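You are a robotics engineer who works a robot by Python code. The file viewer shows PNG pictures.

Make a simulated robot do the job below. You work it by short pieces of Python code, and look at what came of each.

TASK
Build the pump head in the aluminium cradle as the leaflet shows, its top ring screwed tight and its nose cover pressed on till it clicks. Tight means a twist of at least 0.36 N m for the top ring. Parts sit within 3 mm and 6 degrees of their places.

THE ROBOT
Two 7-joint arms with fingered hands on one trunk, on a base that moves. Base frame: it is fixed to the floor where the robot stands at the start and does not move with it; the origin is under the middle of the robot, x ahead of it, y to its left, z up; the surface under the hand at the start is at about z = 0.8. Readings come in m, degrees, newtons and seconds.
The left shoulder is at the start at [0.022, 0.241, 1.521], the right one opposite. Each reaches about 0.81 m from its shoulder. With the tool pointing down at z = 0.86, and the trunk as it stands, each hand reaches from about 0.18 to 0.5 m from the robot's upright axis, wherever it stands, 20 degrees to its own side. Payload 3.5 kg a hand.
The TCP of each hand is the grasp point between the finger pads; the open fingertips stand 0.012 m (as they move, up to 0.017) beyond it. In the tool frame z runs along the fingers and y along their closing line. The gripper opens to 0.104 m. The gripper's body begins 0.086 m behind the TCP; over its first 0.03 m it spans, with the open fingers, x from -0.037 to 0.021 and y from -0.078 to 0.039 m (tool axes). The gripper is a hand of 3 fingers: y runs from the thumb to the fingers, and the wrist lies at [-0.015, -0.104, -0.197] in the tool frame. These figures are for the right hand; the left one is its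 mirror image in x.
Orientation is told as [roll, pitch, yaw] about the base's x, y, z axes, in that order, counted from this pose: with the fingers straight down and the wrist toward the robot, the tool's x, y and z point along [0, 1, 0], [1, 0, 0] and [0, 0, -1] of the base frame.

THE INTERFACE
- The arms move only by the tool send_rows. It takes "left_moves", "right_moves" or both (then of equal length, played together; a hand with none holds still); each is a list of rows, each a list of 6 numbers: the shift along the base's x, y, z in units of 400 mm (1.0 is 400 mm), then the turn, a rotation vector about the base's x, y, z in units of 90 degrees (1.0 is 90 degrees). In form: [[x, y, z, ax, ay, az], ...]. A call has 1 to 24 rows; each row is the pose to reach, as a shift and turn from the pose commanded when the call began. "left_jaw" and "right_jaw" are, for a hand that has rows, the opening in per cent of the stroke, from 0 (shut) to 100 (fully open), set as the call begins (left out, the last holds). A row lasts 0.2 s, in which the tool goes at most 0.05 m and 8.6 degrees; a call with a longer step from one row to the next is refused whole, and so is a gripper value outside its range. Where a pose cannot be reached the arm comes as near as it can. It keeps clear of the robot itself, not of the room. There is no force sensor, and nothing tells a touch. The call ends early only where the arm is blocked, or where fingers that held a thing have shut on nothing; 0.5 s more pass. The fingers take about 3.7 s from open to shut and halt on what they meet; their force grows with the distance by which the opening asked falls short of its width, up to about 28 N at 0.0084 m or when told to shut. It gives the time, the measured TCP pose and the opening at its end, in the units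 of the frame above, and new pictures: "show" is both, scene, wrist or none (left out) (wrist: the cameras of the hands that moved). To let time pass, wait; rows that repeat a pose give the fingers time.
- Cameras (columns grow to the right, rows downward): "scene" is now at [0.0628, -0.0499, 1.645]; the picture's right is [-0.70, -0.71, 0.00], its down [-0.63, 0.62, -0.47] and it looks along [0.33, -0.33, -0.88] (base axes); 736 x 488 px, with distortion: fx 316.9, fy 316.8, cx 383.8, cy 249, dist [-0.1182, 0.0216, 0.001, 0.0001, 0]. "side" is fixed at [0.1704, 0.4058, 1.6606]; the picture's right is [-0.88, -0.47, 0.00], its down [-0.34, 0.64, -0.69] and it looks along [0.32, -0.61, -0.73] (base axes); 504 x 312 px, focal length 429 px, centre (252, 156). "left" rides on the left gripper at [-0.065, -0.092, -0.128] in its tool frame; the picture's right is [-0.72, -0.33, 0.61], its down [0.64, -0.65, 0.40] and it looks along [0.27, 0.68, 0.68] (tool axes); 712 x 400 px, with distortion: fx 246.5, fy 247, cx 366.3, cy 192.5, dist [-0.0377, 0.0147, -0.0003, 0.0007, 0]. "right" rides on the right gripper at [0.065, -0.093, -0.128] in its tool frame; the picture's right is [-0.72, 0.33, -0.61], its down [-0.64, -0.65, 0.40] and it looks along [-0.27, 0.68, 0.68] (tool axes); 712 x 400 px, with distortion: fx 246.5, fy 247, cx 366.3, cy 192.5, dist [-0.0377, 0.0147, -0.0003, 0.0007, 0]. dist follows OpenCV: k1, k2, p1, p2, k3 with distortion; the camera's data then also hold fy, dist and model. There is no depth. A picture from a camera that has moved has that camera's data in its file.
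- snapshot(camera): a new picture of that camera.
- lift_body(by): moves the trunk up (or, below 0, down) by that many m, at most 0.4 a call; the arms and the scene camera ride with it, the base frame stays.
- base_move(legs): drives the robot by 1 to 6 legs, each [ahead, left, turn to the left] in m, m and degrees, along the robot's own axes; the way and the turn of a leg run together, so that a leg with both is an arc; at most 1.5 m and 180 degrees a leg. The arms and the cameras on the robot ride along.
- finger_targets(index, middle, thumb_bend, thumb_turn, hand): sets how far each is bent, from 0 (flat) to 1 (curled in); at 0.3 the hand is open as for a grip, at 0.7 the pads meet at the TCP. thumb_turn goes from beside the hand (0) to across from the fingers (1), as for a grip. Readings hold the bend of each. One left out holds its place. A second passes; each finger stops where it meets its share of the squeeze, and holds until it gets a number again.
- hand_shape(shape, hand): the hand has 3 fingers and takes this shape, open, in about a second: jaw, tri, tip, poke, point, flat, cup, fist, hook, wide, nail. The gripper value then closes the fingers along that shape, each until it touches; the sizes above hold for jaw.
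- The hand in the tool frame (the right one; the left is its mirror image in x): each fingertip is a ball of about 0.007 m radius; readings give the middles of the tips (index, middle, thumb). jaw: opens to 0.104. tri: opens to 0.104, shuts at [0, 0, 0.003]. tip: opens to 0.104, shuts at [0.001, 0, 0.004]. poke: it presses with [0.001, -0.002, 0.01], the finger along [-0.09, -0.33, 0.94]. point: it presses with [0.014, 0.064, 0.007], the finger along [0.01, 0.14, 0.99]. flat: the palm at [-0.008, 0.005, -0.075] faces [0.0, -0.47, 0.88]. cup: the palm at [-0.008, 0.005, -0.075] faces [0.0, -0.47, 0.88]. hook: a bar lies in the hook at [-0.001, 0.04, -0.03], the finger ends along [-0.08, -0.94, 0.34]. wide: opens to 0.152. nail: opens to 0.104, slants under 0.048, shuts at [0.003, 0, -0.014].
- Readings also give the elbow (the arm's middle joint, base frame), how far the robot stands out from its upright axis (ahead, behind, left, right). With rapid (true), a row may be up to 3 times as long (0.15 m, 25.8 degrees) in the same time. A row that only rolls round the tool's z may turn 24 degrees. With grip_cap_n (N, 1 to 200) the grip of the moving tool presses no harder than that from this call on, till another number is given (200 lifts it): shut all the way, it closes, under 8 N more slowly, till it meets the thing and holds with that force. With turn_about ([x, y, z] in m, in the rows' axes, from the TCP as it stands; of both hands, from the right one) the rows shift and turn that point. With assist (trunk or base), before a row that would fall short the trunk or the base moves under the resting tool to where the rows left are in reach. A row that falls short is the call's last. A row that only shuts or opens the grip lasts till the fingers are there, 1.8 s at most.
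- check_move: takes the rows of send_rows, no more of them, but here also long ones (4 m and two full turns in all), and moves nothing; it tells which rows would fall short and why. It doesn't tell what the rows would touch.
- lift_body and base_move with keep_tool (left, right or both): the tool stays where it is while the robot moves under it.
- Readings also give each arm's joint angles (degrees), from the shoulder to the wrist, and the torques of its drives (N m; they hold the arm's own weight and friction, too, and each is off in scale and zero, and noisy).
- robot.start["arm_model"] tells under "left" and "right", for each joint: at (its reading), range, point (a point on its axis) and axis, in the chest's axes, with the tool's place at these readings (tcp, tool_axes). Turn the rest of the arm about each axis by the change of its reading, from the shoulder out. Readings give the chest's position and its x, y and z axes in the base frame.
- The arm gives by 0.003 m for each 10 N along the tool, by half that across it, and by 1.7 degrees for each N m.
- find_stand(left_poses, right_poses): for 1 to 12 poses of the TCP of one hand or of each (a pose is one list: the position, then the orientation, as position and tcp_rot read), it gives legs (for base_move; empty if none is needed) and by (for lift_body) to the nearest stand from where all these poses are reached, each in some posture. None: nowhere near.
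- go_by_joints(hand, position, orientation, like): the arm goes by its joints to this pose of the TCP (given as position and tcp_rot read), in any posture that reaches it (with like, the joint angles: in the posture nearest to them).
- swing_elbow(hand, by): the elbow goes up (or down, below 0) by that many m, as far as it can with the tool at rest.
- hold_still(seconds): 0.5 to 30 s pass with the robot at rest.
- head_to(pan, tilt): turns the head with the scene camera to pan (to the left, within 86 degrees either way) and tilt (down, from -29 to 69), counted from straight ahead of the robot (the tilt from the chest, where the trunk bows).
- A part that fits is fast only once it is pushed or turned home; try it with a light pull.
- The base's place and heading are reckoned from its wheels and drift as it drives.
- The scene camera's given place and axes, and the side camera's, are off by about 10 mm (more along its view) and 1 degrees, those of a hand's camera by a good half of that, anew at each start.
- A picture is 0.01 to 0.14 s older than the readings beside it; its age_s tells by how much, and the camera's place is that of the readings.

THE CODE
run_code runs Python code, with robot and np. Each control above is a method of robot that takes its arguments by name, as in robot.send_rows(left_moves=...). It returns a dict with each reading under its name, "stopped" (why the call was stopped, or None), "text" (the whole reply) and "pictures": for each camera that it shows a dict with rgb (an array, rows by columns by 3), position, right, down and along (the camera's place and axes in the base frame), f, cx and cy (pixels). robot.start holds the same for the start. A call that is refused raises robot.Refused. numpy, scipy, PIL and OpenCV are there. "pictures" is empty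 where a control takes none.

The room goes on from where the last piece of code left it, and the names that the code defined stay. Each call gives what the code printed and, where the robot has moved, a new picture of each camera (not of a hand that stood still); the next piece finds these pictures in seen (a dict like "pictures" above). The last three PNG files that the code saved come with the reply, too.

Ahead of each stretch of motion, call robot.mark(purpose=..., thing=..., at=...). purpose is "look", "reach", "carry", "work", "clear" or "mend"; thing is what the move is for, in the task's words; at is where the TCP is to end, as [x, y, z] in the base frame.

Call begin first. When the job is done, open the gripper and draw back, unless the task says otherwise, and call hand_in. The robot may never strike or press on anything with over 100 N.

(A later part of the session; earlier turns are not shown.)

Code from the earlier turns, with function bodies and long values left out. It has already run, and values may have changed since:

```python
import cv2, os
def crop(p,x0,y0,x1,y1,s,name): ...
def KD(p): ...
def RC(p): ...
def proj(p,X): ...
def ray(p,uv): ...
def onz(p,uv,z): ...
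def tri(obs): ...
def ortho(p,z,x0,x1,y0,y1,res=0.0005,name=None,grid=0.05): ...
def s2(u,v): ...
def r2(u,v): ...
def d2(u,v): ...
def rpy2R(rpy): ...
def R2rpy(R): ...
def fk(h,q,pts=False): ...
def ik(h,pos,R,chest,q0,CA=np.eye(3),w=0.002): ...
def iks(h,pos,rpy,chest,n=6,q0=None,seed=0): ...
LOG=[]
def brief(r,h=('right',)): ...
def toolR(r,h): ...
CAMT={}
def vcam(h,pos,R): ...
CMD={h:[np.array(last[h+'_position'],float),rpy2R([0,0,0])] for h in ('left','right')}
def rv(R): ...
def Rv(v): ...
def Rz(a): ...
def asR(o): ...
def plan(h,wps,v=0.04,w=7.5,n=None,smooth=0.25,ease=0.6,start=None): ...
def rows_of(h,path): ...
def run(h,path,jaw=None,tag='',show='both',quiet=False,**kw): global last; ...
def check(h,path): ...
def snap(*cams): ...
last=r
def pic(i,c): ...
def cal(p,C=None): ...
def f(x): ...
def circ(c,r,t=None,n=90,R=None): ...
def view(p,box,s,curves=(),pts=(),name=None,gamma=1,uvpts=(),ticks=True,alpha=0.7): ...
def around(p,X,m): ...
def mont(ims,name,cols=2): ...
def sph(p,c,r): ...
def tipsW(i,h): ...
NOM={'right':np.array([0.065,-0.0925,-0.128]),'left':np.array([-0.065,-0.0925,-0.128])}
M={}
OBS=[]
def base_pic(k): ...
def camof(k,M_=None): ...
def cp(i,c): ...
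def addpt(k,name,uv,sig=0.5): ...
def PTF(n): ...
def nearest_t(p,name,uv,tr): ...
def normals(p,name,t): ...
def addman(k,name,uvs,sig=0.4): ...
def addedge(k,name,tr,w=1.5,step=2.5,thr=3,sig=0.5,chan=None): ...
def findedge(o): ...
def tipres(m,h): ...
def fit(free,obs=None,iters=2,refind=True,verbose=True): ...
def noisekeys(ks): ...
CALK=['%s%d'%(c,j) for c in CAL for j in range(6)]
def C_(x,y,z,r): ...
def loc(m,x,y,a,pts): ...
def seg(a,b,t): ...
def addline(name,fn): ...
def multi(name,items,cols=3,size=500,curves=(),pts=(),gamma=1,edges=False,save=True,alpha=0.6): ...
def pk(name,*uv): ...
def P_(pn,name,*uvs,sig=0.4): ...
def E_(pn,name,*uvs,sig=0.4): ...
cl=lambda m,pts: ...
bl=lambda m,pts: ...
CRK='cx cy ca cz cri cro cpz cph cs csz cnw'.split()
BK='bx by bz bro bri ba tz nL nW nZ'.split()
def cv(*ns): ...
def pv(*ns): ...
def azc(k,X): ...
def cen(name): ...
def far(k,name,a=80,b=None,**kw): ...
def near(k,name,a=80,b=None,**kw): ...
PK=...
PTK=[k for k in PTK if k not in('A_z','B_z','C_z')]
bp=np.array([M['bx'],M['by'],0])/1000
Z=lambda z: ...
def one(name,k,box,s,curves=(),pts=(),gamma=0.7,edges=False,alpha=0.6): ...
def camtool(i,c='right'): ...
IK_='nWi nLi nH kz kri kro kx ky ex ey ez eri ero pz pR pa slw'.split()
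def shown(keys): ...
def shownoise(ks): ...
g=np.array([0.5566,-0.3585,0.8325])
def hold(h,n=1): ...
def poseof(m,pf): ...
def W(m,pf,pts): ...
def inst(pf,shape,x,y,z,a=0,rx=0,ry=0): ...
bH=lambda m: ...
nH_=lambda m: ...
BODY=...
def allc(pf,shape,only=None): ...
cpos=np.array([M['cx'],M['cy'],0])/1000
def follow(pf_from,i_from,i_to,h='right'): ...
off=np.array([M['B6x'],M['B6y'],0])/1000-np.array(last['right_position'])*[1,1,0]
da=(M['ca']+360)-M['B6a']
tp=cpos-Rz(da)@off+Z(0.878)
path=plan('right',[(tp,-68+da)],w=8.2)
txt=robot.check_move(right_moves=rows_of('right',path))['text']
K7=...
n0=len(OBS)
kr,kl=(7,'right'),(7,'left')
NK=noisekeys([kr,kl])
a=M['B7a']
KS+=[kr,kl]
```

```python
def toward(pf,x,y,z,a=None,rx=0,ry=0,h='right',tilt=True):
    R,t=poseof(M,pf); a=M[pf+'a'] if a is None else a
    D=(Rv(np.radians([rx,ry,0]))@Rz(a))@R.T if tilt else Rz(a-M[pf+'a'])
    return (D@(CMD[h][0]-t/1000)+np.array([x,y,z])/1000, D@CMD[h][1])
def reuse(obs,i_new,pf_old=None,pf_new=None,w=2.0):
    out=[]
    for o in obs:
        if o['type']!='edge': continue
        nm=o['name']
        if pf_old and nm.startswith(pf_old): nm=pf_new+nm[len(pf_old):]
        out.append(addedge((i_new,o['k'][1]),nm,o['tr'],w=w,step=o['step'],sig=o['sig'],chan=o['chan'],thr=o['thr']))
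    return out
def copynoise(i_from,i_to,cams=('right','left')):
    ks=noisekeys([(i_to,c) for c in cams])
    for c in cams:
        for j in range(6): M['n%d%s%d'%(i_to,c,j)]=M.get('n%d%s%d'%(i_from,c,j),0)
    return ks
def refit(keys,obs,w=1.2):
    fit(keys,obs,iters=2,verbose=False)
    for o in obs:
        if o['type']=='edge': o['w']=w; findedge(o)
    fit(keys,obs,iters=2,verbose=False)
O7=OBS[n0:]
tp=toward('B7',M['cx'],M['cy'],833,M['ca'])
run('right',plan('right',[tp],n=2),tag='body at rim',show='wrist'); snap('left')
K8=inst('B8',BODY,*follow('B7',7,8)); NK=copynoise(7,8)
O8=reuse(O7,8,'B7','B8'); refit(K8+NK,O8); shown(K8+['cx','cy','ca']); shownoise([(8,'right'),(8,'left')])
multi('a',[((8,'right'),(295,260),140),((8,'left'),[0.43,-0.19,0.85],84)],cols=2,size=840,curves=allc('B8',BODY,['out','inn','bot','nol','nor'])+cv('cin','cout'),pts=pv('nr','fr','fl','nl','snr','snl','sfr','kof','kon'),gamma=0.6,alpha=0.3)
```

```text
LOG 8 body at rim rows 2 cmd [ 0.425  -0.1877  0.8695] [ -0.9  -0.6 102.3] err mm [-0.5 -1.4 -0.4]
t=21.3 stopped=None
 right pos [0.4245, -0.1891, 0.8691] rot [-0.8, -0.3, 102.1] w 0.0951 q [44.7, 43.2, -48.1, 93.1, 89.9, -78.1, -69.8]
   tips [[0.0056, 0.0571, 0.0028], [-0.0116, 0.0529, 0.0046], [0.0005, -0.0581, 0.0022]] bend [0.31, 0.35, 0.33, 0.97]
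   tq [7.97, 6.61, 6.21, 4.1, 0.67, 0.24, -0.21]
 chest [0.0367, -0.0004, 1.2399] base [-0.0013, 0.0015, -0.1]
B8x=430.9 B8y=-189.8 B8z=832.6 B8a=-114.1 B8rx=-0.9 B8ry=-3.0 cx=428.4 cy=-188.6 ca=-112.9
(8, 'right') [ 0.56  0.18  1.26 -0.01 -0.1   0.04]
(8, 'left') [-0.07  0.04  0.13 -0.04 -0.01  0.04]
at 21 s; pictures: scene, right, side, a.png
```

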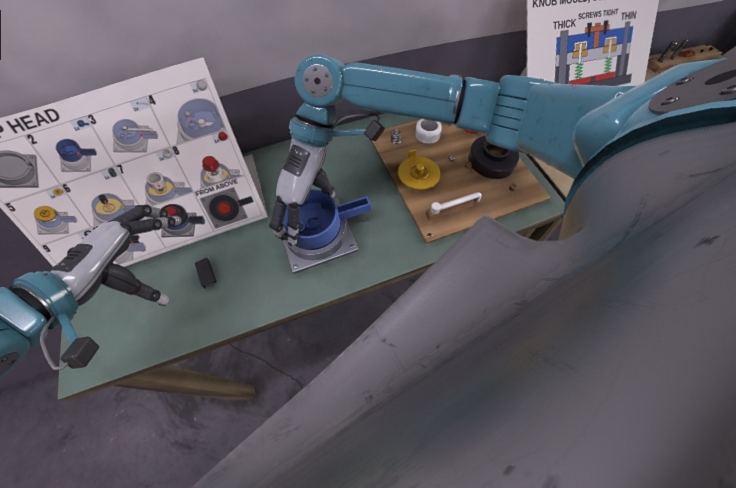

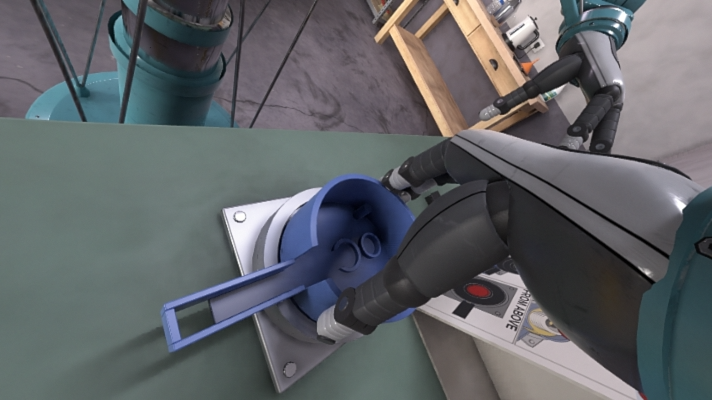

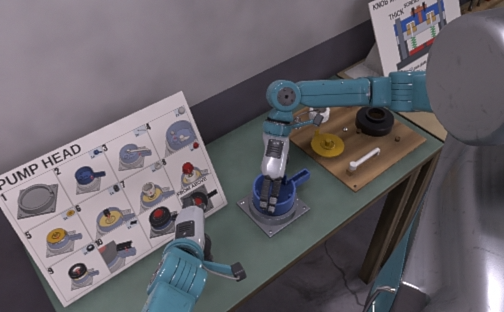

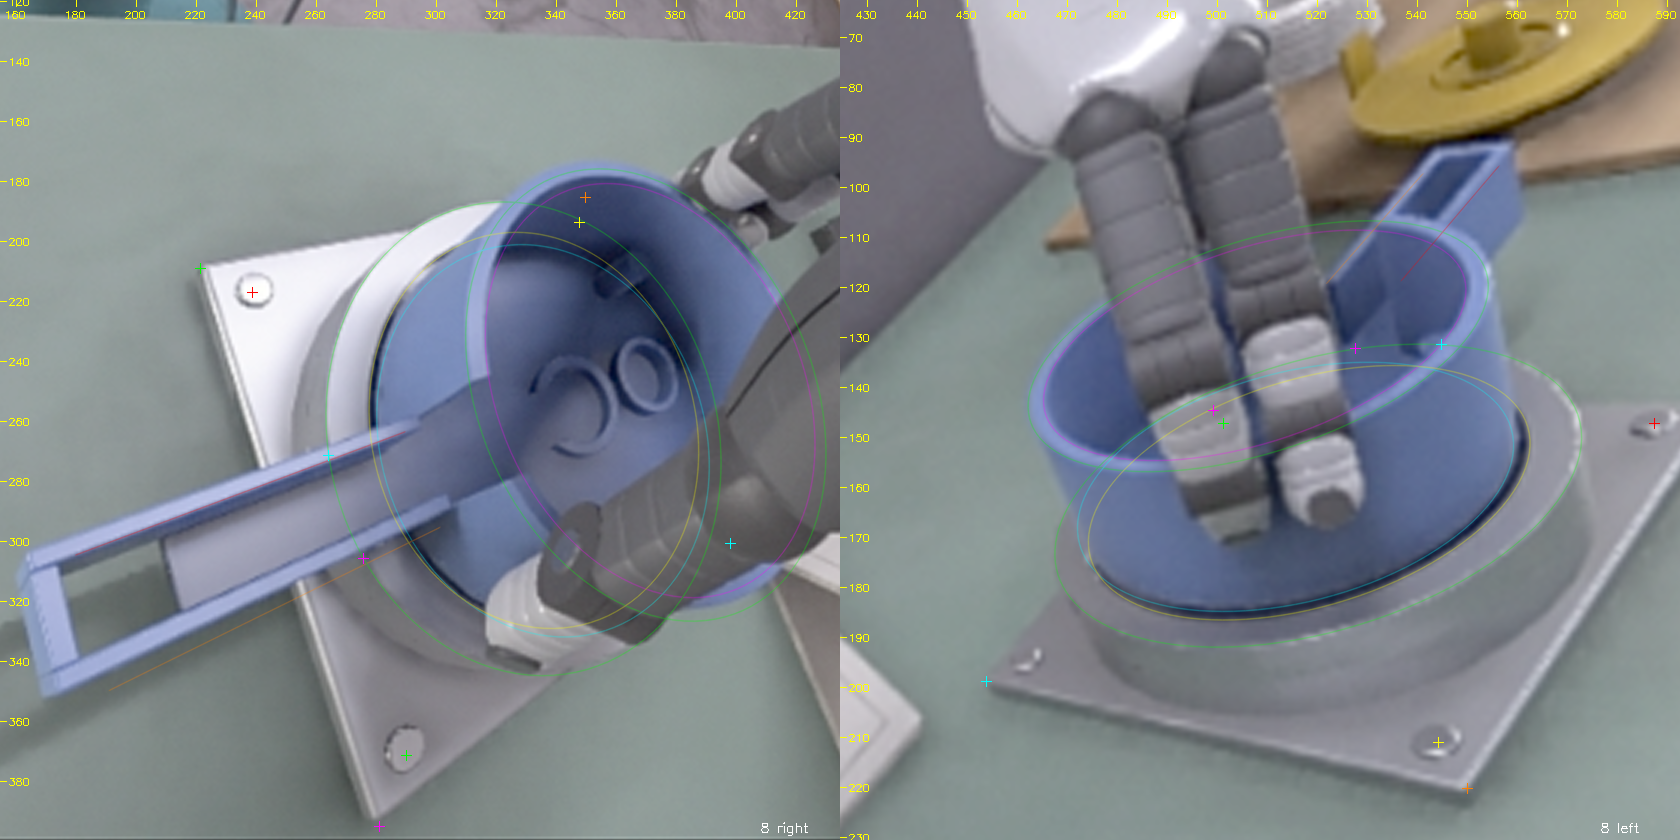

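```python
def drop(obs):
    ids={id(o) for o in obs}; OBS[:]=[o for o in OBS if id(o) not in ids]
n0=len(OBS)
P_('a','snr',(254,290),(1651,422)); P_('a','sfr',(404,749)); P_('a','nr',(203,267)); P_('a','fr',(376,818)); P_('a','snl',(1438,741))
E_('a','B8out',(467,340),(600,160),(730,601)); E_('a','B8inn',(485,340),(603,176))
P_('a','B8ntf',(20,555),(1510,140),sig=0.6); P_('a','B8ntn',(49,698),(1435,149),sig=0.6); P_('a','B8sl2',(489,374),sig=0.6)
Om=OBS[n0:]; NK=copynoise(7,8); K8=inst('B8',BODY,*follow('B7',7,8))
fit(K8+NK,Om+[o for o in O8 if o['k'][1]=='left'],verbose=False)
for o in O8: findedge(o)
fit(K8+NK,Om+O8); shown(['cx','cy','cz','ca']); shownoise([(8,'right'),(8,'left')])
multi('a',[((8,'right'),(295,260),140),((8,'left'),[0.43,-0.19,0.85],84)],cols=2,size=840,curves=allc('B8',BODY,['out','inn','bot','nol','nor'])+cv('cin','cout'),pts=pv('nr','fr','fl','nl','snr','snl','sfr','kof','kon'),gamma=0.6,alpha=0.3)
```

```text
B8x=429.17(0.15) B8y=-189.95(0.16) B8z=833.74(0.15) B8a=-114.25(0.10) B8rx=-1.88(0.11) B8ry=-2.63(0.16)
8ri:B8out n3 0.18/0.30 | 8ri:B8inn n2 -0.02/0.17 | 8le:cout n59 -0.20/0.50 | 8le:cin n45 -0.01/0.10 | 8le:ydisc n21 -0.10/0.10 | 8ri:B8nol n24 -0.33/0.33 | 8ri:B8nor n23 0.63/0.65 | 8ri:B8nil n25 0.27/0.27 | 8ri:B8nir n24 -0.17/0.17 | 8ri:B8out n14 0.07/0.22 | 8ri:B8inn n15 -0.39/0.45 | 8ri:B8bot n6 0.40/0.40 | 8ri:cout n25 0.21/0.21 | 8ri:cin n15 -0.39/0.39 | 8le:B8bot n20 0.18/0.27 | 8le:B8out n25 -0.09/0.11 | 8le:B8out n10 0.08/0.43 | 8le:B8inn n23 0.09/0.16
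cx=428.4 cy=-188.6 cz=830.6 ca=-112.9
(8, 'right') [ 1.46  0.26 -0.35 -0.01 -0.    0.08]
(8, 'left') [ 0.14  0.05  0.03 -0.07  0.01  0.01]
at 21 s; pictures: a.png
```

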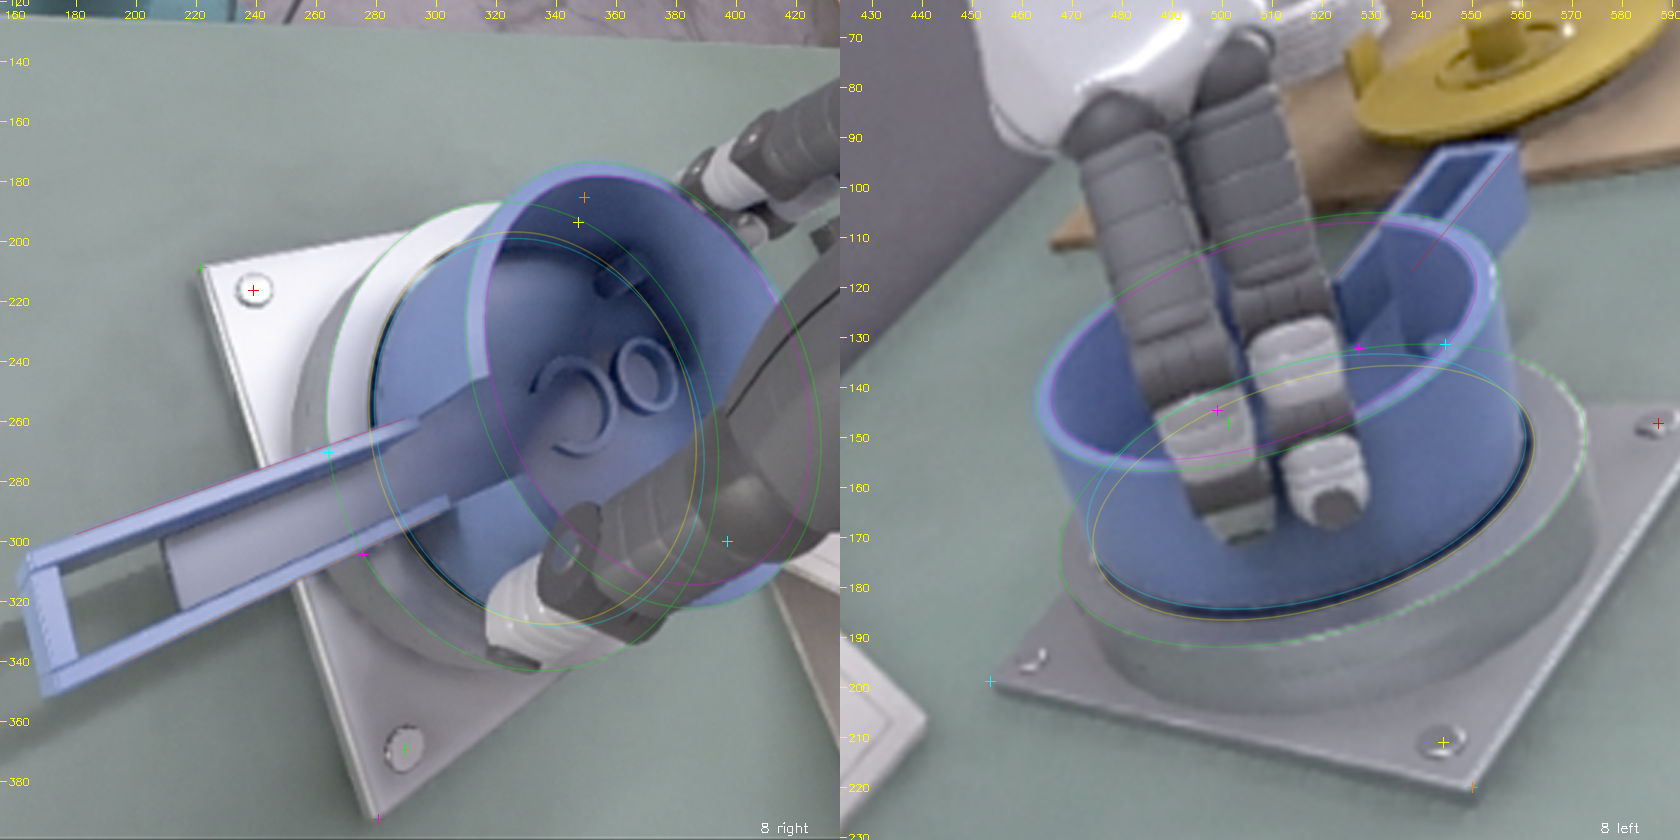

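```python
for i in (3,4,5,6,7,8):
    camtool(i)
    rr=LOG[i][1]; Rt=toolR(rr,'right'); p=pic(i,'right')
    print('    in cam axes',(RC(p)@(p['position']-np.array(rr['right_position'])-Rt@NOM['right'])*1000).round(1))
for i in (2,3,5,6,7,8):
    print(i,pic(i,'left')['position'],LOG[i][1]['left_position'],LOG[i][1]['left_tcp_rot'],pic(i,'left')['along'])
```

```text
3 right [ 2.5  0.4 -2. ] [-0.    0.07 -0.14]
    in cam axes [-0.5 -2.7 -1.7]
4 right [ 1.5  0.2 -0.3] [ 0.04  0.08 -0.02]
    in cam axes [-0.9 -1.2 -0.5]
5 right [ 0.6 -0.4 -1.4] [-0.1  -0.02 -0.05]
    in cam axes [ 0.3 -0.7 -1.4]
6 right [-0.3  1.6 -0.2] [-0.12 -0.03 -0.2 ]
    in cam axes [ 0.9 -0.9  1.1]
7 right [-1.3  0.6  0.5] [-0.01 -0.07 -0.29]
    in cam axes [0.9 0.6 1.1]
8 right [-2.2  0.4 -0.4] [-0.16  0.11 -0.04]
    in cam axes [2.  1.  0.6]
2 [0.3581 0.1058 1.0398] [0.4748, 0.029, 0.941] [-12.1, -20.0, -48.0] [ 0.6844 -0.5802 -0.4417]
3 [0.3583 0.1058 1.0393] [0.4744, 0.0301, 0.9391] [-12.1, -20.0, -48.0] [ 0.6844 -0.5799 -0.442 ]
5 [0.358  0.1059 1.0393] [0.4741, 0.0301, 0.9391] [-12.1, -20.0, -48.0] [ 0.6843 -0.5802 -0.4418]
6 [0.3569 0.1048 1.0386] [0.4743, 0.0301, 0.939] [-12.1, -20.0, -48.0] [ 0.6847 -0.5798 -0.4416]
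7 [0.3568 0.1046 1.0387] [0.4742, 0.0299, 0.939] [-12.1, -20.0, -48.0] [ 0.6847 -0.5797 -0.4418]
8 [0.3567 0.1047 1.0387] [0.4742, 0.0299, 0.939] [-12.1, -20.0, -48.0] [ 0.6846 -0.5798 -0.4417]
at 21 s; pictures: none, as the robot has not moved
```

```python
def shift(a,b,box):
    x0,y0,x1,y1=box; A=cv2.cvtColor(a['rgb'],cv2.COLOR_RGB2GRAY).astype(np.float32)[y0:y1,x0:x1]; B=cv2.cvtColor(b['rgb'],cv2.COLOR_RGB2GRAY).astype(np.float32)[y0:y1,x0:x1]
    _,w=cv2.findTransformECC(A,B,np.eye(2,3,dtype=np.float32),cv2.MOTION_TRANSLATION); return w[:,2].round(2)
for i in (3,5,6,7,8): print(i,shift(pic(2,'left'),pic(i,'left'),(365,195,435,255)),shift(pic(2,'left'),pic(i,'left'),(200,325,300,395)))
CM={2:(np.array(LOG[2][1]['right_position']),toolR(LOG[2][1],'right')),3:(bp+Z(0.875),asR(-70)),4:(g,asR(-70)),5:(g,asR(-70)),6:(g+[-0.004,0.005,0.052],asR(-68)),7:(cpos-Rz(da)@off+Z(0.878),asR(-68+da)),8:tuple(CMD['right'])}
e1=np.array([np.array(LOG[i][1]['right_position'])-CM[i][0] for i in CM])*1000
e2=np.array([pic(i,'right')['position']-CM[i][1]@NOM['right']-CM[i][0] for i in CM])*1000
print(e1.round(1),e2.round(1),e1.mean(0),e2.mean(0),e1.std(0),e2.std(0),sep='\n')
print(np.array([np.degrees(rv(toolR(LOG[i][1],'right')@CM[i][1].T)) for i in CM]).round(2))
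print(np.array([np.degrees(rv(RC(pic(i,'right')).T@CAMT['right'][1]@CM[i][1].T)) for i in CM]).round(2))
```

```text
3 [-0.21 -0.63] [-0.49 -0.51]
5 [-0.51 -0.48] [-0.74 -0.43]
6 [-0.46 -0.42] [-0.78 -0.29]
7 [-0.41 -0.59] [-0.84 -0.37]
8 [-0.5  -0.44] [-0.93 -0.25]
[[ 0.   0.   0. ]
 [-0.6  0.   1.3]
 [ 0.1  0.   0.7]
 [ 1.1 -0.4  1.5]
 [ 1.7 -0.8  1.2]
 [ 0.5 -0.3  1.7]
 [-0.5 -1.4 -0.4]]
[[ 0.9  1.7  1.9]
 [ 2.1  0.8  3. ]
 [ 1.3  0.8  0.7]
 [ 0.8  0.8  2.5]
 [ 2.4 -2.5  1.4]
 [ 1.9  1.1  1.7]
 [ 1.1  0.3  0.6]]
[ 0.3278 -0.4222  0.8616]
[1.4822 0.4281 1.6839]
[0.778  0.5016 0.7269]
[0.5851 1.2593 0.8191]
[[ 0.    0.    0.  ]
 [-0.13  0.06 -0.  ]
 [-0.19 -0.07  0.1 ]
 [-0.31 -0.32  0.  ]
 [ 0.    0.   -0.2 ]
 [-0.29 -0.07  0.2 ]
 [-0.3  -0.01 -0.22]]
[[-0.04  0.07 -0.12]
 [-0.08 -0.07 -0.07]
 [-0.1  -0.1   0.09]
 [-0.38 -0.41  0.01]
 [-0.1  -0.2  -0.27]
 [-0.2   0.11 -0.02]
 [-0.28  0.15 -0.11]]
at 21 s; pictures: none, as the robot has not moved
```

```python
CMOFF=np.array([0.4,-0.45,0.9])/1000; CAMOFF=np.array([1.0,0.8,0.7])/1000
LP=np.mean([LOG[i][1]['left_position'] for i in range(2,9)],0); LR=toolR(LOG[8][1],'left')
_bp={}
def tcp_est(i):
    rr=LOG[i][1]; R=toolR(rr,'right'); ps=[np.array(rr['right_position'])]; ws=[0.45]; vs=[np.zeros(3)]; wv=[0.45]
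    if 'right' in LOG[i][2]:
        p=pic(i,'right'); ps.append(p['position']-R@NOM['right']-CAMOFF); ws.append(0.25); vs.append(rv(RC(p).T@CAMT['right'][1]@R.T)); wv.append(0.45)
    if i in CM and np.linalg.norm(CM[i][0]+CMOFF-ps[0])<0.0025: ps.append(CM[i][0]+CMOFF); ws.append(0.25)
    return np.average(ps,0,ws),Rv(np.average(vs,0,wv))@R
def base_pic(k):
    if k not in _bp:
        p=pic(*k); h=k[1]
        if h in('left','right'):
            rr=LOG[k[0]][1]
            t,R=tcp_est(k[0]) if h=='right' else ((LP,LR) if k[0]>=2 and np.linalg.norm(LP-rr['left_position'])<0.004 else (np.array(rr['left_position']),toolR(rr,h)))
            p['position']=t+R@NOM[h]; p['right'],p['down'],p['along']=CAMT[h][1]@R.T
        _bp[k]=p
    return _bp[k]
_run=run
def run(h,path,**kw):
    r=_run(h,path,**kw); CM[len(LOG)-1]=(CMD['right'][0].copy(),CMD['right'][1].copy()); return r
def follow(pf_from,i_from,i_to):
    R,t=poseof(M,pf_from); (pa,Ra),(pb,Rb)=tcp_est(i_from),tcp_est(i_to)
    D=Rb@Ra.T; t2=D@(t-pa*1000)+pb*1000; R2=D@R
    zz=R2[:,2]; tilt=np.cross([0,0,1],zz); s=np.linalg.norm(tilt); tilt=tilt*(np.arcsin(s)/s if s>1e-9 else 1); Ry=Rv(tilt).T@R2
    return (*t2,np.degrees(np.arctan2(Ry[1,0],Ry[0,0])),*np.degrees(tilt[:2]))
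def sil(k,pf,rfn,z0,z1,sg,tag=''):
    name='%ssil%s%s%d'%(pf,tag,k[1],sg); o=camof(k)['position']*1000
    def fn(m):
        R,t=poseof(m,pf); c=R.T@(o-t); r=rfn(m); th=np.arctan2(c[1],c[0])+sg*np.arccos(r/np.hypot(*c[:2]))
        return W(m,pf,[[r*np.cos(th),r*np.sin(th),z0],[r*np.cos(th),r*np.sin(th),z1]])
    addline(name,fn); return name
def body_obs(i,pf,w=1.3):
    n0=len(OBS); kr,kl=(i,'right'),(i,'left'); a=M[pf+'a']
    for n in('nol','nor','nil','nir'): addedge(kr,pf+n,(0,1),w=w,step=8)
    addedge(kr,pf+'nend',(0,1),w=w,step=5); addedge(kr,pf+'nhole',(0,1),w=w,step=5)
    addedge(kr,pf+'out',(-115,-14),w=w,step=4); addedge(kr,pf+'inn',(-115,-14),w=w,step=4); addedge(kr,pf+'bot',(-60,-14),w=w,step=4); addedge(kr,pf+'bot',(25,45),w=w,step=4); addedge(kr,pf+'out',(68,85),w=w,step=3)
    addedge(kr,pf+'kin',(90,270),w=w); addedge(kr,pf+'ein',(90,270),w=w); addedge(kr,pf+'eout',(-80,80),w=w)
    z=azc(kl,cen(pf+'out'))-a
    addedge(kl,pf+'bot',(z+105,z+255),w=w); addedge(kl,pf+'out',(z-100,z-35),w=w); addedge(kl,pf+'out',(z+55,z+100),w=w); addedge(kl,pf+'inn',(z-150,z-40),w=w); addedge(kl,pf+'inn',(z+60,z+140),w=w)
    for sg in(1,-1): addedge(kl,sil(kl,pf,lambda m:m['bro'],5,38,sg),(0,1),w=w,step=1.5)
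    addedge(kr,'cout',(a-90,a-15),w=w,step=4); addedge(kr,'cin',(a-65,a-15),w=w,step=4); addedge(kr,'cin',(a+25,a+48),w=w,step=4)
    near(kl,'cout',100,w=w); near(kl,'cin',85,w=w); addedge(kl,'ydisc',(60,250),w=w)
    return OBS[n0:]
drop([o for o in O7+O8 if o['type']=='edge'])
O7=[o for o in O7 if o['type']=='pt']
for i,pf,Om_ in((8,'B8',Om),(7,'B7',O7)):
    if i==7: inst('B7',BODY,*follow('B8',8,7)); fit(K7,O7,verbose=False); M['B7rx'],M['B7ry']=follow('B8',8,7)[4:]; fit(K7[:4],O7+[o for o in OBS if o['type']=='man' and o['name'][:2]=='B7'],verbose=False)
    O=body_obs(i,pf); fit([pf+s for s in('x','y','z','a','rx','ry')]+noisekeys([(i,'right'),(i,'left')]),O+Om_,iters=4); shownoise([(i,'right'),(i,'left')])
print(np.round(follow('B7',7,8),1))
multi('a',[((8,'right'),(295,260),140),((8,'left'),[0.43,-0.19,0.85],84)],cols=2,size=840,curves=allc('B8',BODY,['out','inn','bot','nol','nor'])+cv('cin','cout'),gamma=0.6,alpha=0.3,edges=True)
```

```text
B8x=429.37(0.09) B8y=-189.69(0.11) B8z=834.11(0.13) B8a=-114.19(0.08) B8rx=-1.52(0.14) B8ry=-2.89(0.13)
8ri:B8nol n16 -0.30/0.30 | 8ri:B8nor n14 0.53/0.53 | 8ri:B8nil n16 0.29/0.30 | 8ri:B8nir n15 -0.23/0.23 | 8ri:B8nend n6 -0.89/0.89 | 8ri:B8nhole n4 0.16/0.16 | 8ri:B8out n27 0.20/0.21 | 8ri:B8inn n26 -0.11/0.20 | 8ri:B8bot n13 0.09/0.10 | 8ri:B8bot n5 0.27/0.27 | 8ri:B8out n6 0.05/0.10 | 8ri:B8kin n15 -0.70/0.70 | 8ri:B8ein n9 -0.17/0.17 | 8ri:B8eout n13 -0.20/0.20 | 8le:B8bot n26 0.10/0.11 | 8le:B8out n15 0.09/0.19 | 8le:B8out n8 -0.11/0.11 | 8le:B8inn n21 0.19/0.22 | 8le:B8inn n13 -0.19/0.20 | 8le:B8silleft1 n17 -0.10/0.20 | 8le:B8silleft-1 n13 -0.21/0.21 | 8ri:cout n24 0.29/0.29 | 8ri:cin n15 -0.21/0.21 | 8ri:cin n5 -0.20/0.20 | 8le:cout n59 -0.30/0.50 | 8le:cin n45 -0.00/0.10 | 8le:ydisc n21 -0.10/0.19 | 8ri:B8out n3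 0.28/0.28 | 8ri:B8inn n2 0.23/0.23
(8, 'right') [ 1.07  0.24 -0.31 -0.03  0.06  0.05]
(8, 'left') [ 0.15  0.12 -0.41 -0.06  0.02 -0.02]
B7x=431.62(0.09) B7y=-190.64(0.11) B7z=842.11(0.13) B7a=-112.73(0.08) B7rx=-1.88(0.13) B7ry=-2.62(0.13)
7ri:B7nol n16 -0.15/0.15 | 7ri:B7nor n15 0.50/0.50 | 7ri:B7nil n16 0.20/0.25 | 7ri:B7nir n15 -0.20/0.20 | 7ri:B7nend n6 -0.70/0.70 | 7ri:B7nhole n4 0.15/0.15 | 7ri:B7out n27 0.20/0.20 | 7ri:B7inn n26 -0.09/0.10 | 7ri:B7bot n14 0.10/0.10 | 7ri:B7bot n6 0.20/0.30 | 7ri:B7out n6 0.20/0.20 | 7ri:B7kin n15 -0.50/0.50 | 7ri:B7ein n8 -0.15/0.15 | 7ri:B7eout n13 -0.20/0.20 | 7le:B7bot n41 0.20/0.30 | 7le:B7out n11 0.10/0.19 | 7le:B7out n7 -0.11/0.11 | 7le:B7inn n23 0.10/0.19 | 7le:B7inn n13 -0.21/0.21 | 7le:B7silleft1 n17 -0.10/0.20 | 7le:B7silleft-1 n13 -0.40/0.40 | 7ri:cout n24 0.30/0.30 | 7ri:cin n15 -0.30/0.30 | 7ri:cin n6 -0.10/0.15 | 7le:cout n58 -0.25/0.60 | 7le:cin n45 0.10/0.10 | 7le:ydisc n29 -0.10/0.20
(7, 'right') [-0.35  0.64  0.66  0.    0.06 -0.01]
(7, 'left') [-0.11 -0.13 -0.83 -0.    0.04 -0.03]
[ 429.5 -189.7  832.3 -113.4   -1.2   -3.3]
at 21 s; pictures: a.png
```

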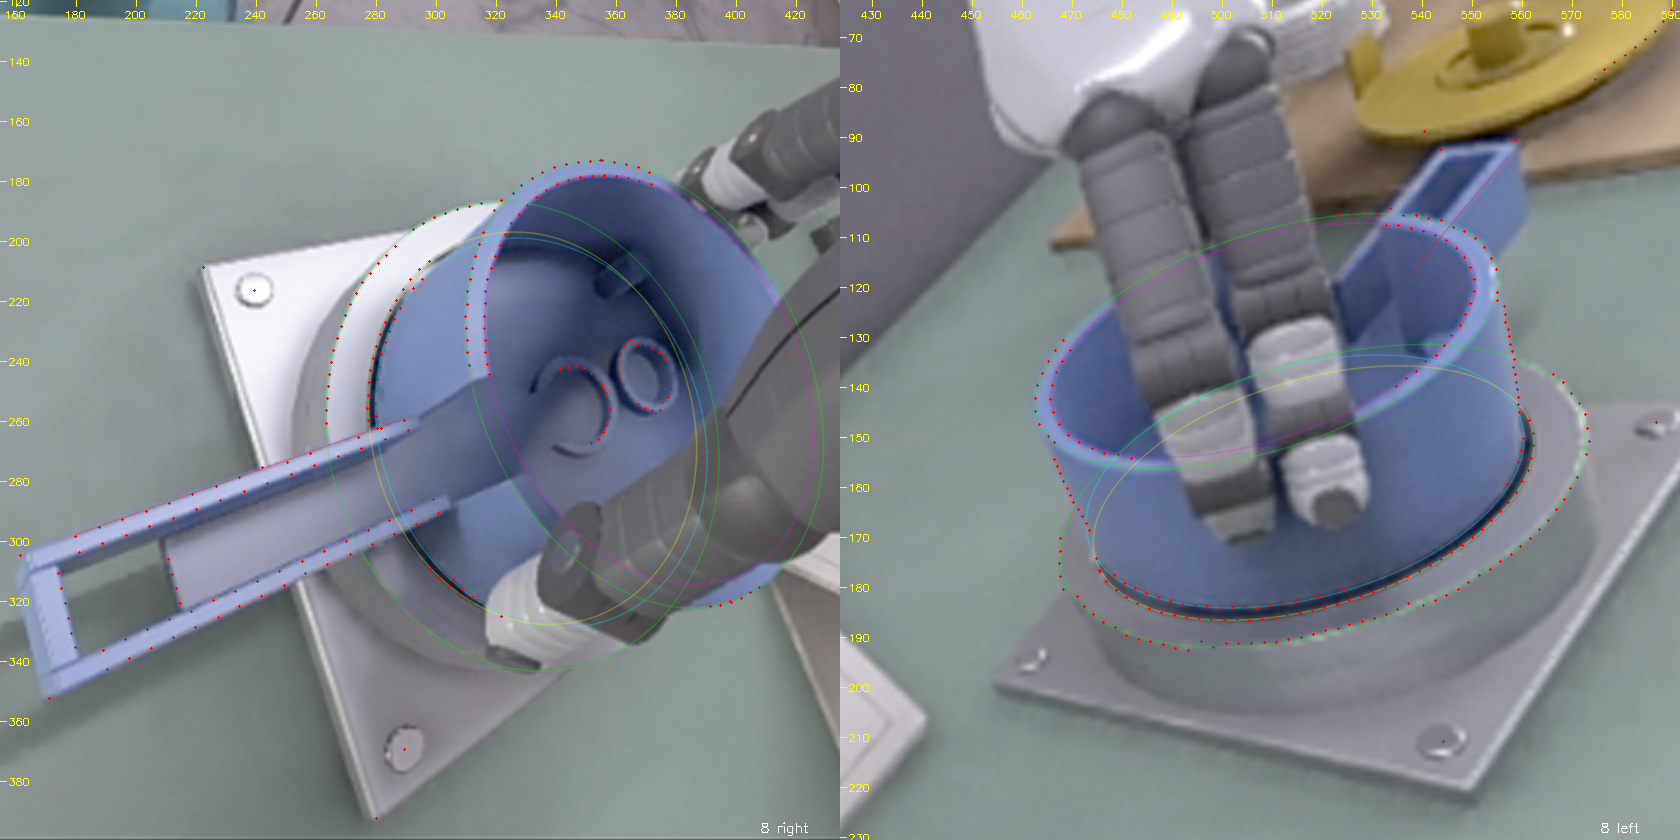

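```python
tp=toward('B8',M['cx'],M['cy'],833.3,M['ca'])
run('right',plan('right',[tp],n=2),tag='body level',show='wrist'); snap('left')
def body_meas(i,ip):
    pf='B%d'%i; K=inst(pf,BODY,*follow('B%d'%ip,ip,i)); print('pred',np.round([M[k] for k in K],1)); NK=noisekeys([(i,'right'),(i,'left')]); copynoise(ip,i,('left',))
    O=body_obs(i,pf,w=2.2); refit(K+NK,O); fit(K+NK,O,verbose=False); shown(K+['cx','cy','cz','cfz','ca']); shownoise([(i,'right'),(i,'left')])
    multi('a',[((i,'right'),(295,260),140),((i,'left'),[0.43,-0.19,0.85],84)],cols=2,size=840,curves=allc(pf,BODY,['out','inn','bot','nol','nor'])+cv('cin','cout'),pts=pv('snr','snl','sfr','kof','kon'),gamma=0.6,alpha=0.3)
body_meas(9,8)
```

```text
LOG 9 body level rows 2 cmd [ 0.4258 -0.1876  0.8689] [  1.6  -2.7 103.6] err mm [-0.  -0.6  0.3]
t=22.2 stopped=None
 right pos [0.4258, -0.1882, 0.8692] rot [1.6, -2.6, 103.4] w 0.1003 q [45.7, 41.5, -48.0, 88.7, 92.9, -80.8, -72.5]
   tips [[0.0056, 0.0571, 0.0028], [-0.0116, 0.0529, 0.0046], [-0.0002, -0.0576, 0.0017]] bend [0.31, 0.35, 0.33, 0.98]
   tq [8.09, 5.22, 5.48, 3.83, 0.66, 0.18, -0.16]
 chest [0.0367, -0.0004, 1.2399] base [-0.0013, 0.0015, -0.1]
pred [ 428.7 -188.   833.8 -112.9    0.2   -0.1]
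B9x=428.6 B9y=-188.2 B9z=832.7 B9a=-112.5 B9rx=0.6 B9ry=-0.1 cx=428.4 cy=-188.6 cz=830.6 cfz=818.8 ca=-112.9
(9, 'right') [-0.19  0.34 -0.04  0.    0.03 -0.04]
(9, 'left') [ 0.31 -0.03 -0.17 -0.03  0.02  0.  ]
at 22 s; pictures: scene, right, side, a.png
```

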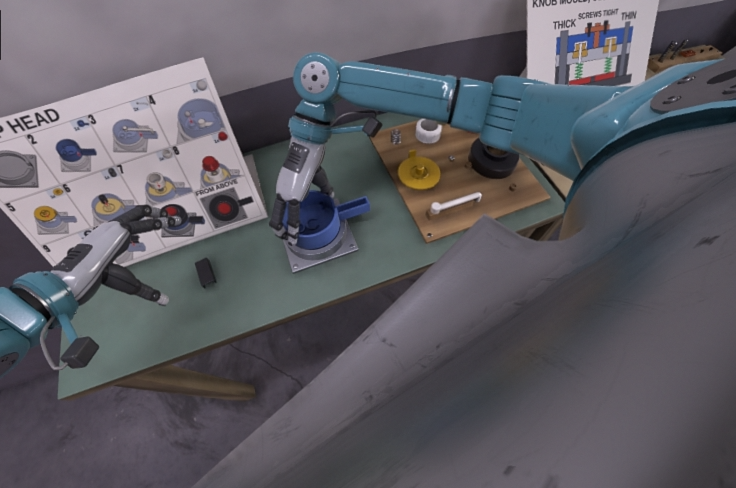

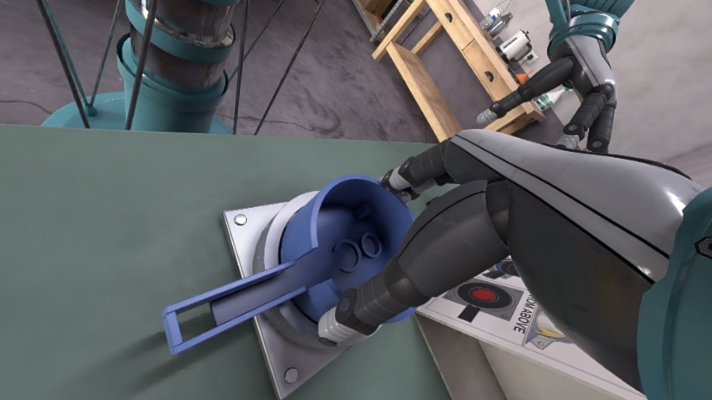

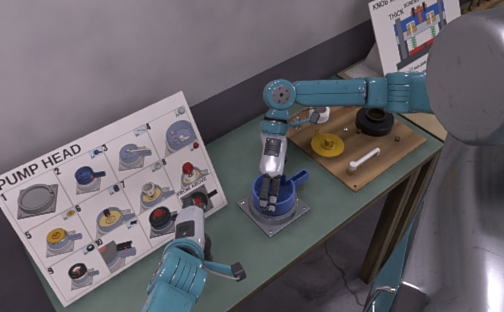

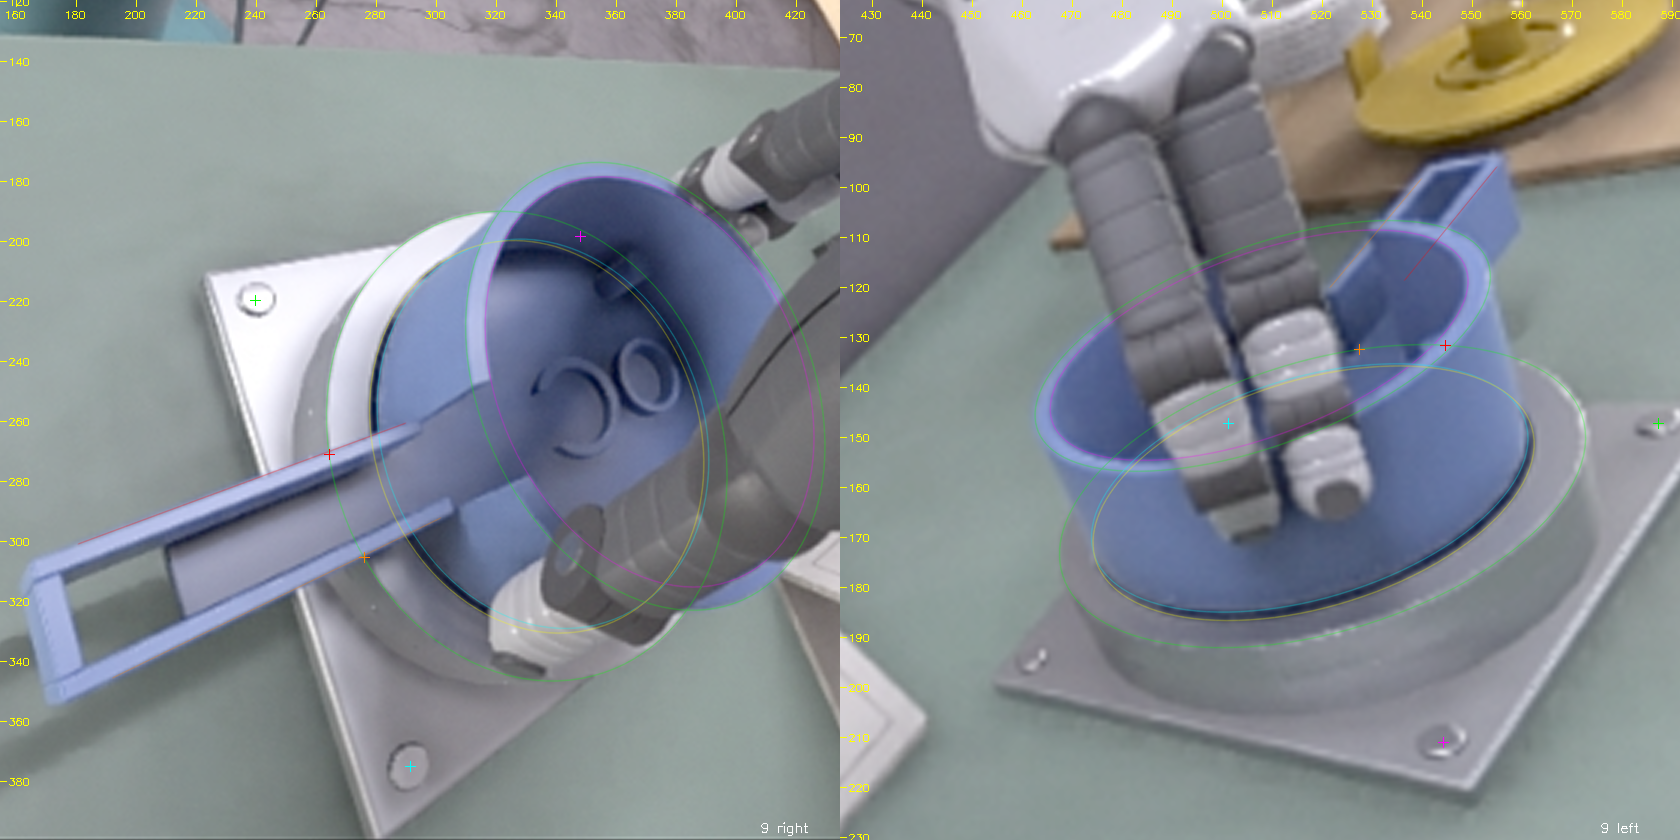

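```python
tp=toward('B9',M['cx'],M['cy']+0.1,818.5,M['ca']+0.1,rx=0.3)
run('right',plan('right',[tp],n=4,ease=1),tag='body in',show='wrist'); snap('left')
body_meas(10,9)
```

```text
LOG 10 body in rows 4 cmd [ 0.4257 -0.1877  0.8547] [  1.9  -2.4 103.3] err mm [0.3 0.1 4.5]
t=23.4 stopped=None
 right pos [0.426, -0.1876, 0.8592] rot [1.4, -2.8, 103.4] w 0.0999 q [45.0, 40.9, -48.1, 87.2, 92.5, -80.0, -74.1]
   tips [[0.0044, 0.0552, 0.0036], [-0.0116, 0.0529, 0.0046], [-0.0009, -0.0581, 0.0019]] bend [0.32, 0.35, 0.33, 0.98]
   tq [5.92, 5.23, 3.19, 1.72, -0.37, -0.07, -0.24]
 chest [0.0363, -0.0003, 1.24] base [-0.0013, 0.0015, -0.1]
pred [ 428.9 -187.4  822.3 -112.6    0.8   -0.3]
B10x=428.3 B10y=-187.8 B10z=819.6 B10a=-112.7 B10rx=0.4 B10ry=0.1 cx=428.4 cy=-188.6 cz=830.6 cfz=818.8 ca=-112.9
(10, 'right') [-0.42  0.21  0.19 -0.02  0.05 -0.06]
(10, 'left') [ 0.16  0.05 -0.58 -0.05 -0.01  0.  ]
at 23 s; pictures: scene, right, side, a.png
```

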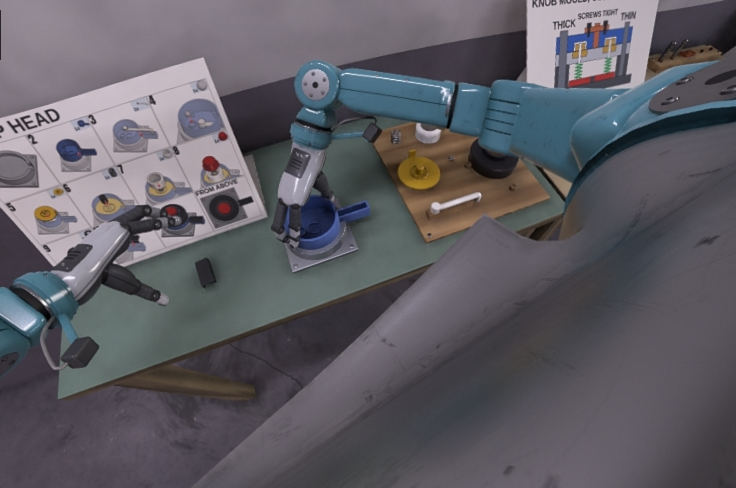

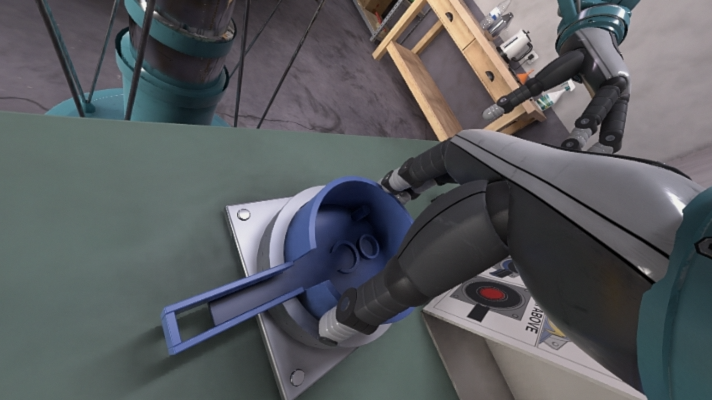

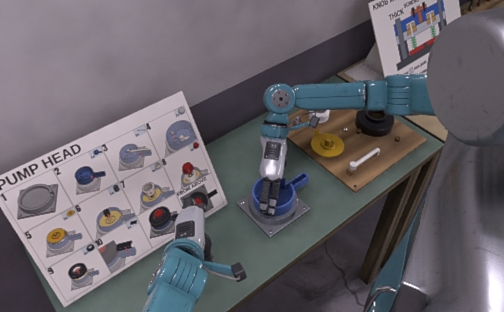

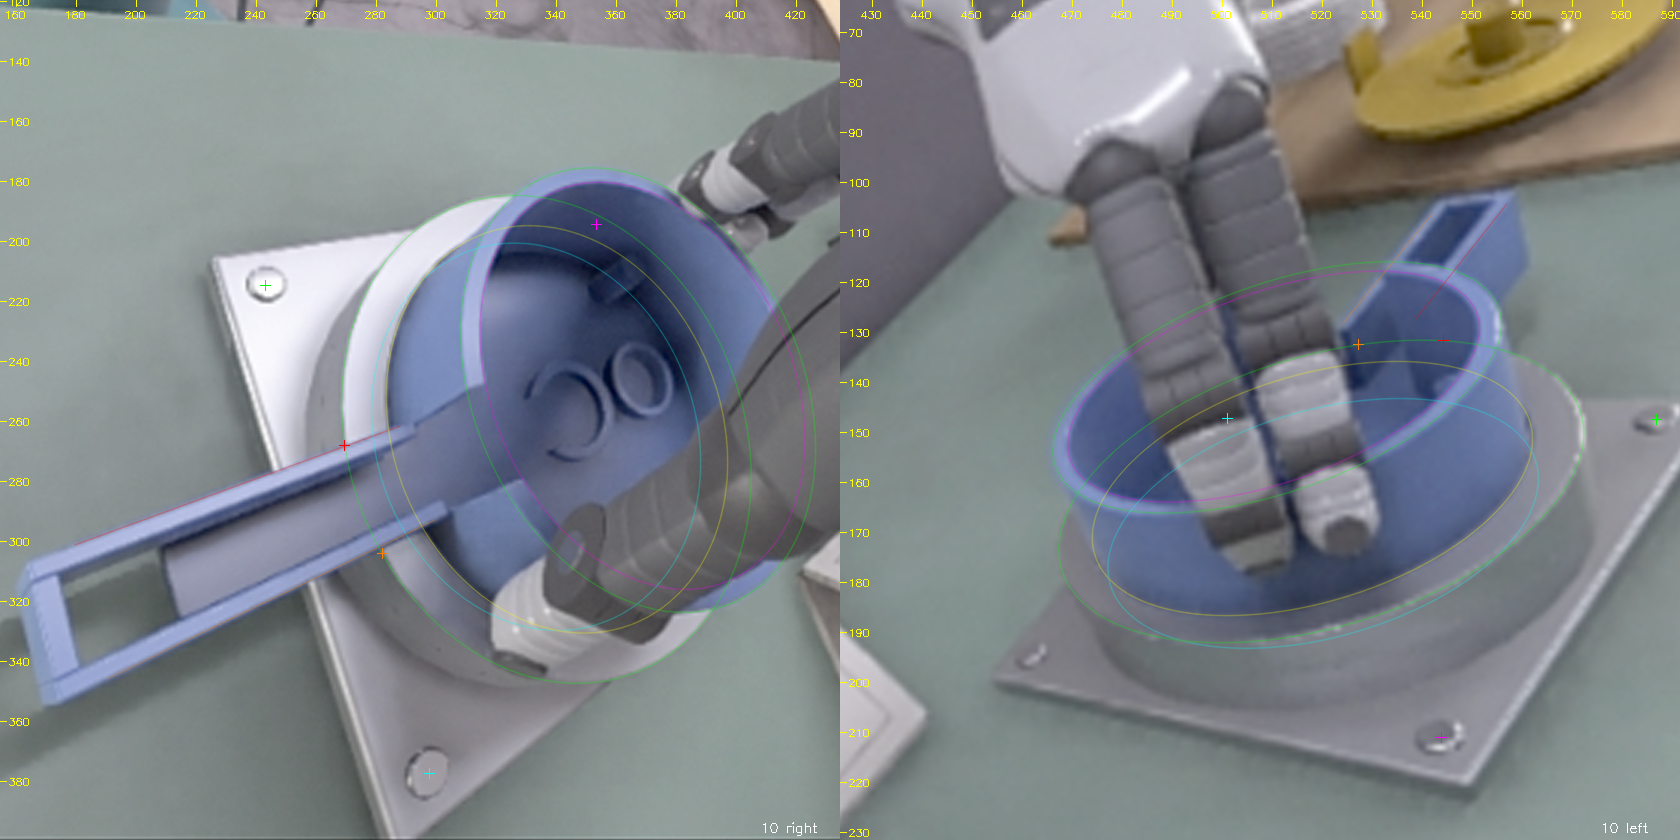

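```python
robot.mark(purpose='clear',thing='blue pump body',at=[0.424,-0.192,0.90])
path=hold('right')+plan('right',[(CMD['right'][0]+Z(0.03),None),(np.array([0.422,-0.195,0.905]),97)],v=0.025)
run('right',path,jaw=79,tag='body released'); snap('left')
hp=np.array([M['hx'],M['hy'],0])/1000; print(hp,M['hz'])
path=plan('right',[(hp*0.8+cpos*0.2+Z(0.905),5),(hp+Z(0.875),-15)],w=8)
txt=robot.check_move(right_moves=rows_of('right',path+[(hp+Z(0.838),asR(-15))]))['text']; print(len(path),txt)
if 'every row' in txt:
    robot.mark(purpose='reach',thing='white tube',at=list(hp+Z(0.838)))
    run('right',path,jaw=27,tag='above tube'); snap('left')
```

```text
LOG 11 body released rows 4 cmd [ 0.422 -0.195  0.905] [ 0.  0. 97.] err mm [0.7 0.2 1.8]
t=25.8 stopped=None
 right pos [0.4227, -0.1948, 0.9068] rot [-0.1, 0.2, 96.8] w 0.1208 q [45.5, 46.8, -45.4, 99.7, 90.6, -78.7, -60.3]
   tips [[0.0066, 0.0665, -0.0017], [-0.0108, 0.0679, -0.0004], [-0.0005, -0.0671, -0.0028]] bend [0.26, 0.25, 0.0, 0.99]
   tq [7.36, 6.23, 5.92, 3.13, 0.65, 0.23, -0.22]
 chest [0.0365, -0.0004, 1.2399] base [-0.0013, 0.0015, -0.1]
[ 0.2922 -0.3805  0.    ] 840.108806432501
15 every row is in reach
right fingertips at the last pose, as now bent (base frame): [[0.358, -0.392, 0.84], [0.355, -0.409, 0.838], [0.228, -0.363, 0.841]]
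LOG 12 above tube rows 15 cmd [ 0.2922 -0.3805  0.875 ] [  0.   0. -15.] err mm [ 1.6 -0.5 -1.4]
t=29.3 stopped=None
 right pos [0.2938, -0.381, 0.8736] rot [-0.1, -0.2, -15.1] w 0.0412 q [8.7, 97.7, -57.0, 141.3, 0.2, -54.0, 106.1]
   tips [[0.0065, 0.0273, 0.0035], [-0.0115, 0.0278, 0.0045], [-0.0005, -0.0273, 0.0026]] bend [0.55, 0.54, 0.54, 1.0]
   tq [1.64, 13.53, 3.67, 2.74, -0.53, -0.02, -0.22]
 chest [0.0366, -0.0004, 1.2401] base [-0.0013, 0.0015, -0.1]
at 29 s; pictures: scene, right, side
```

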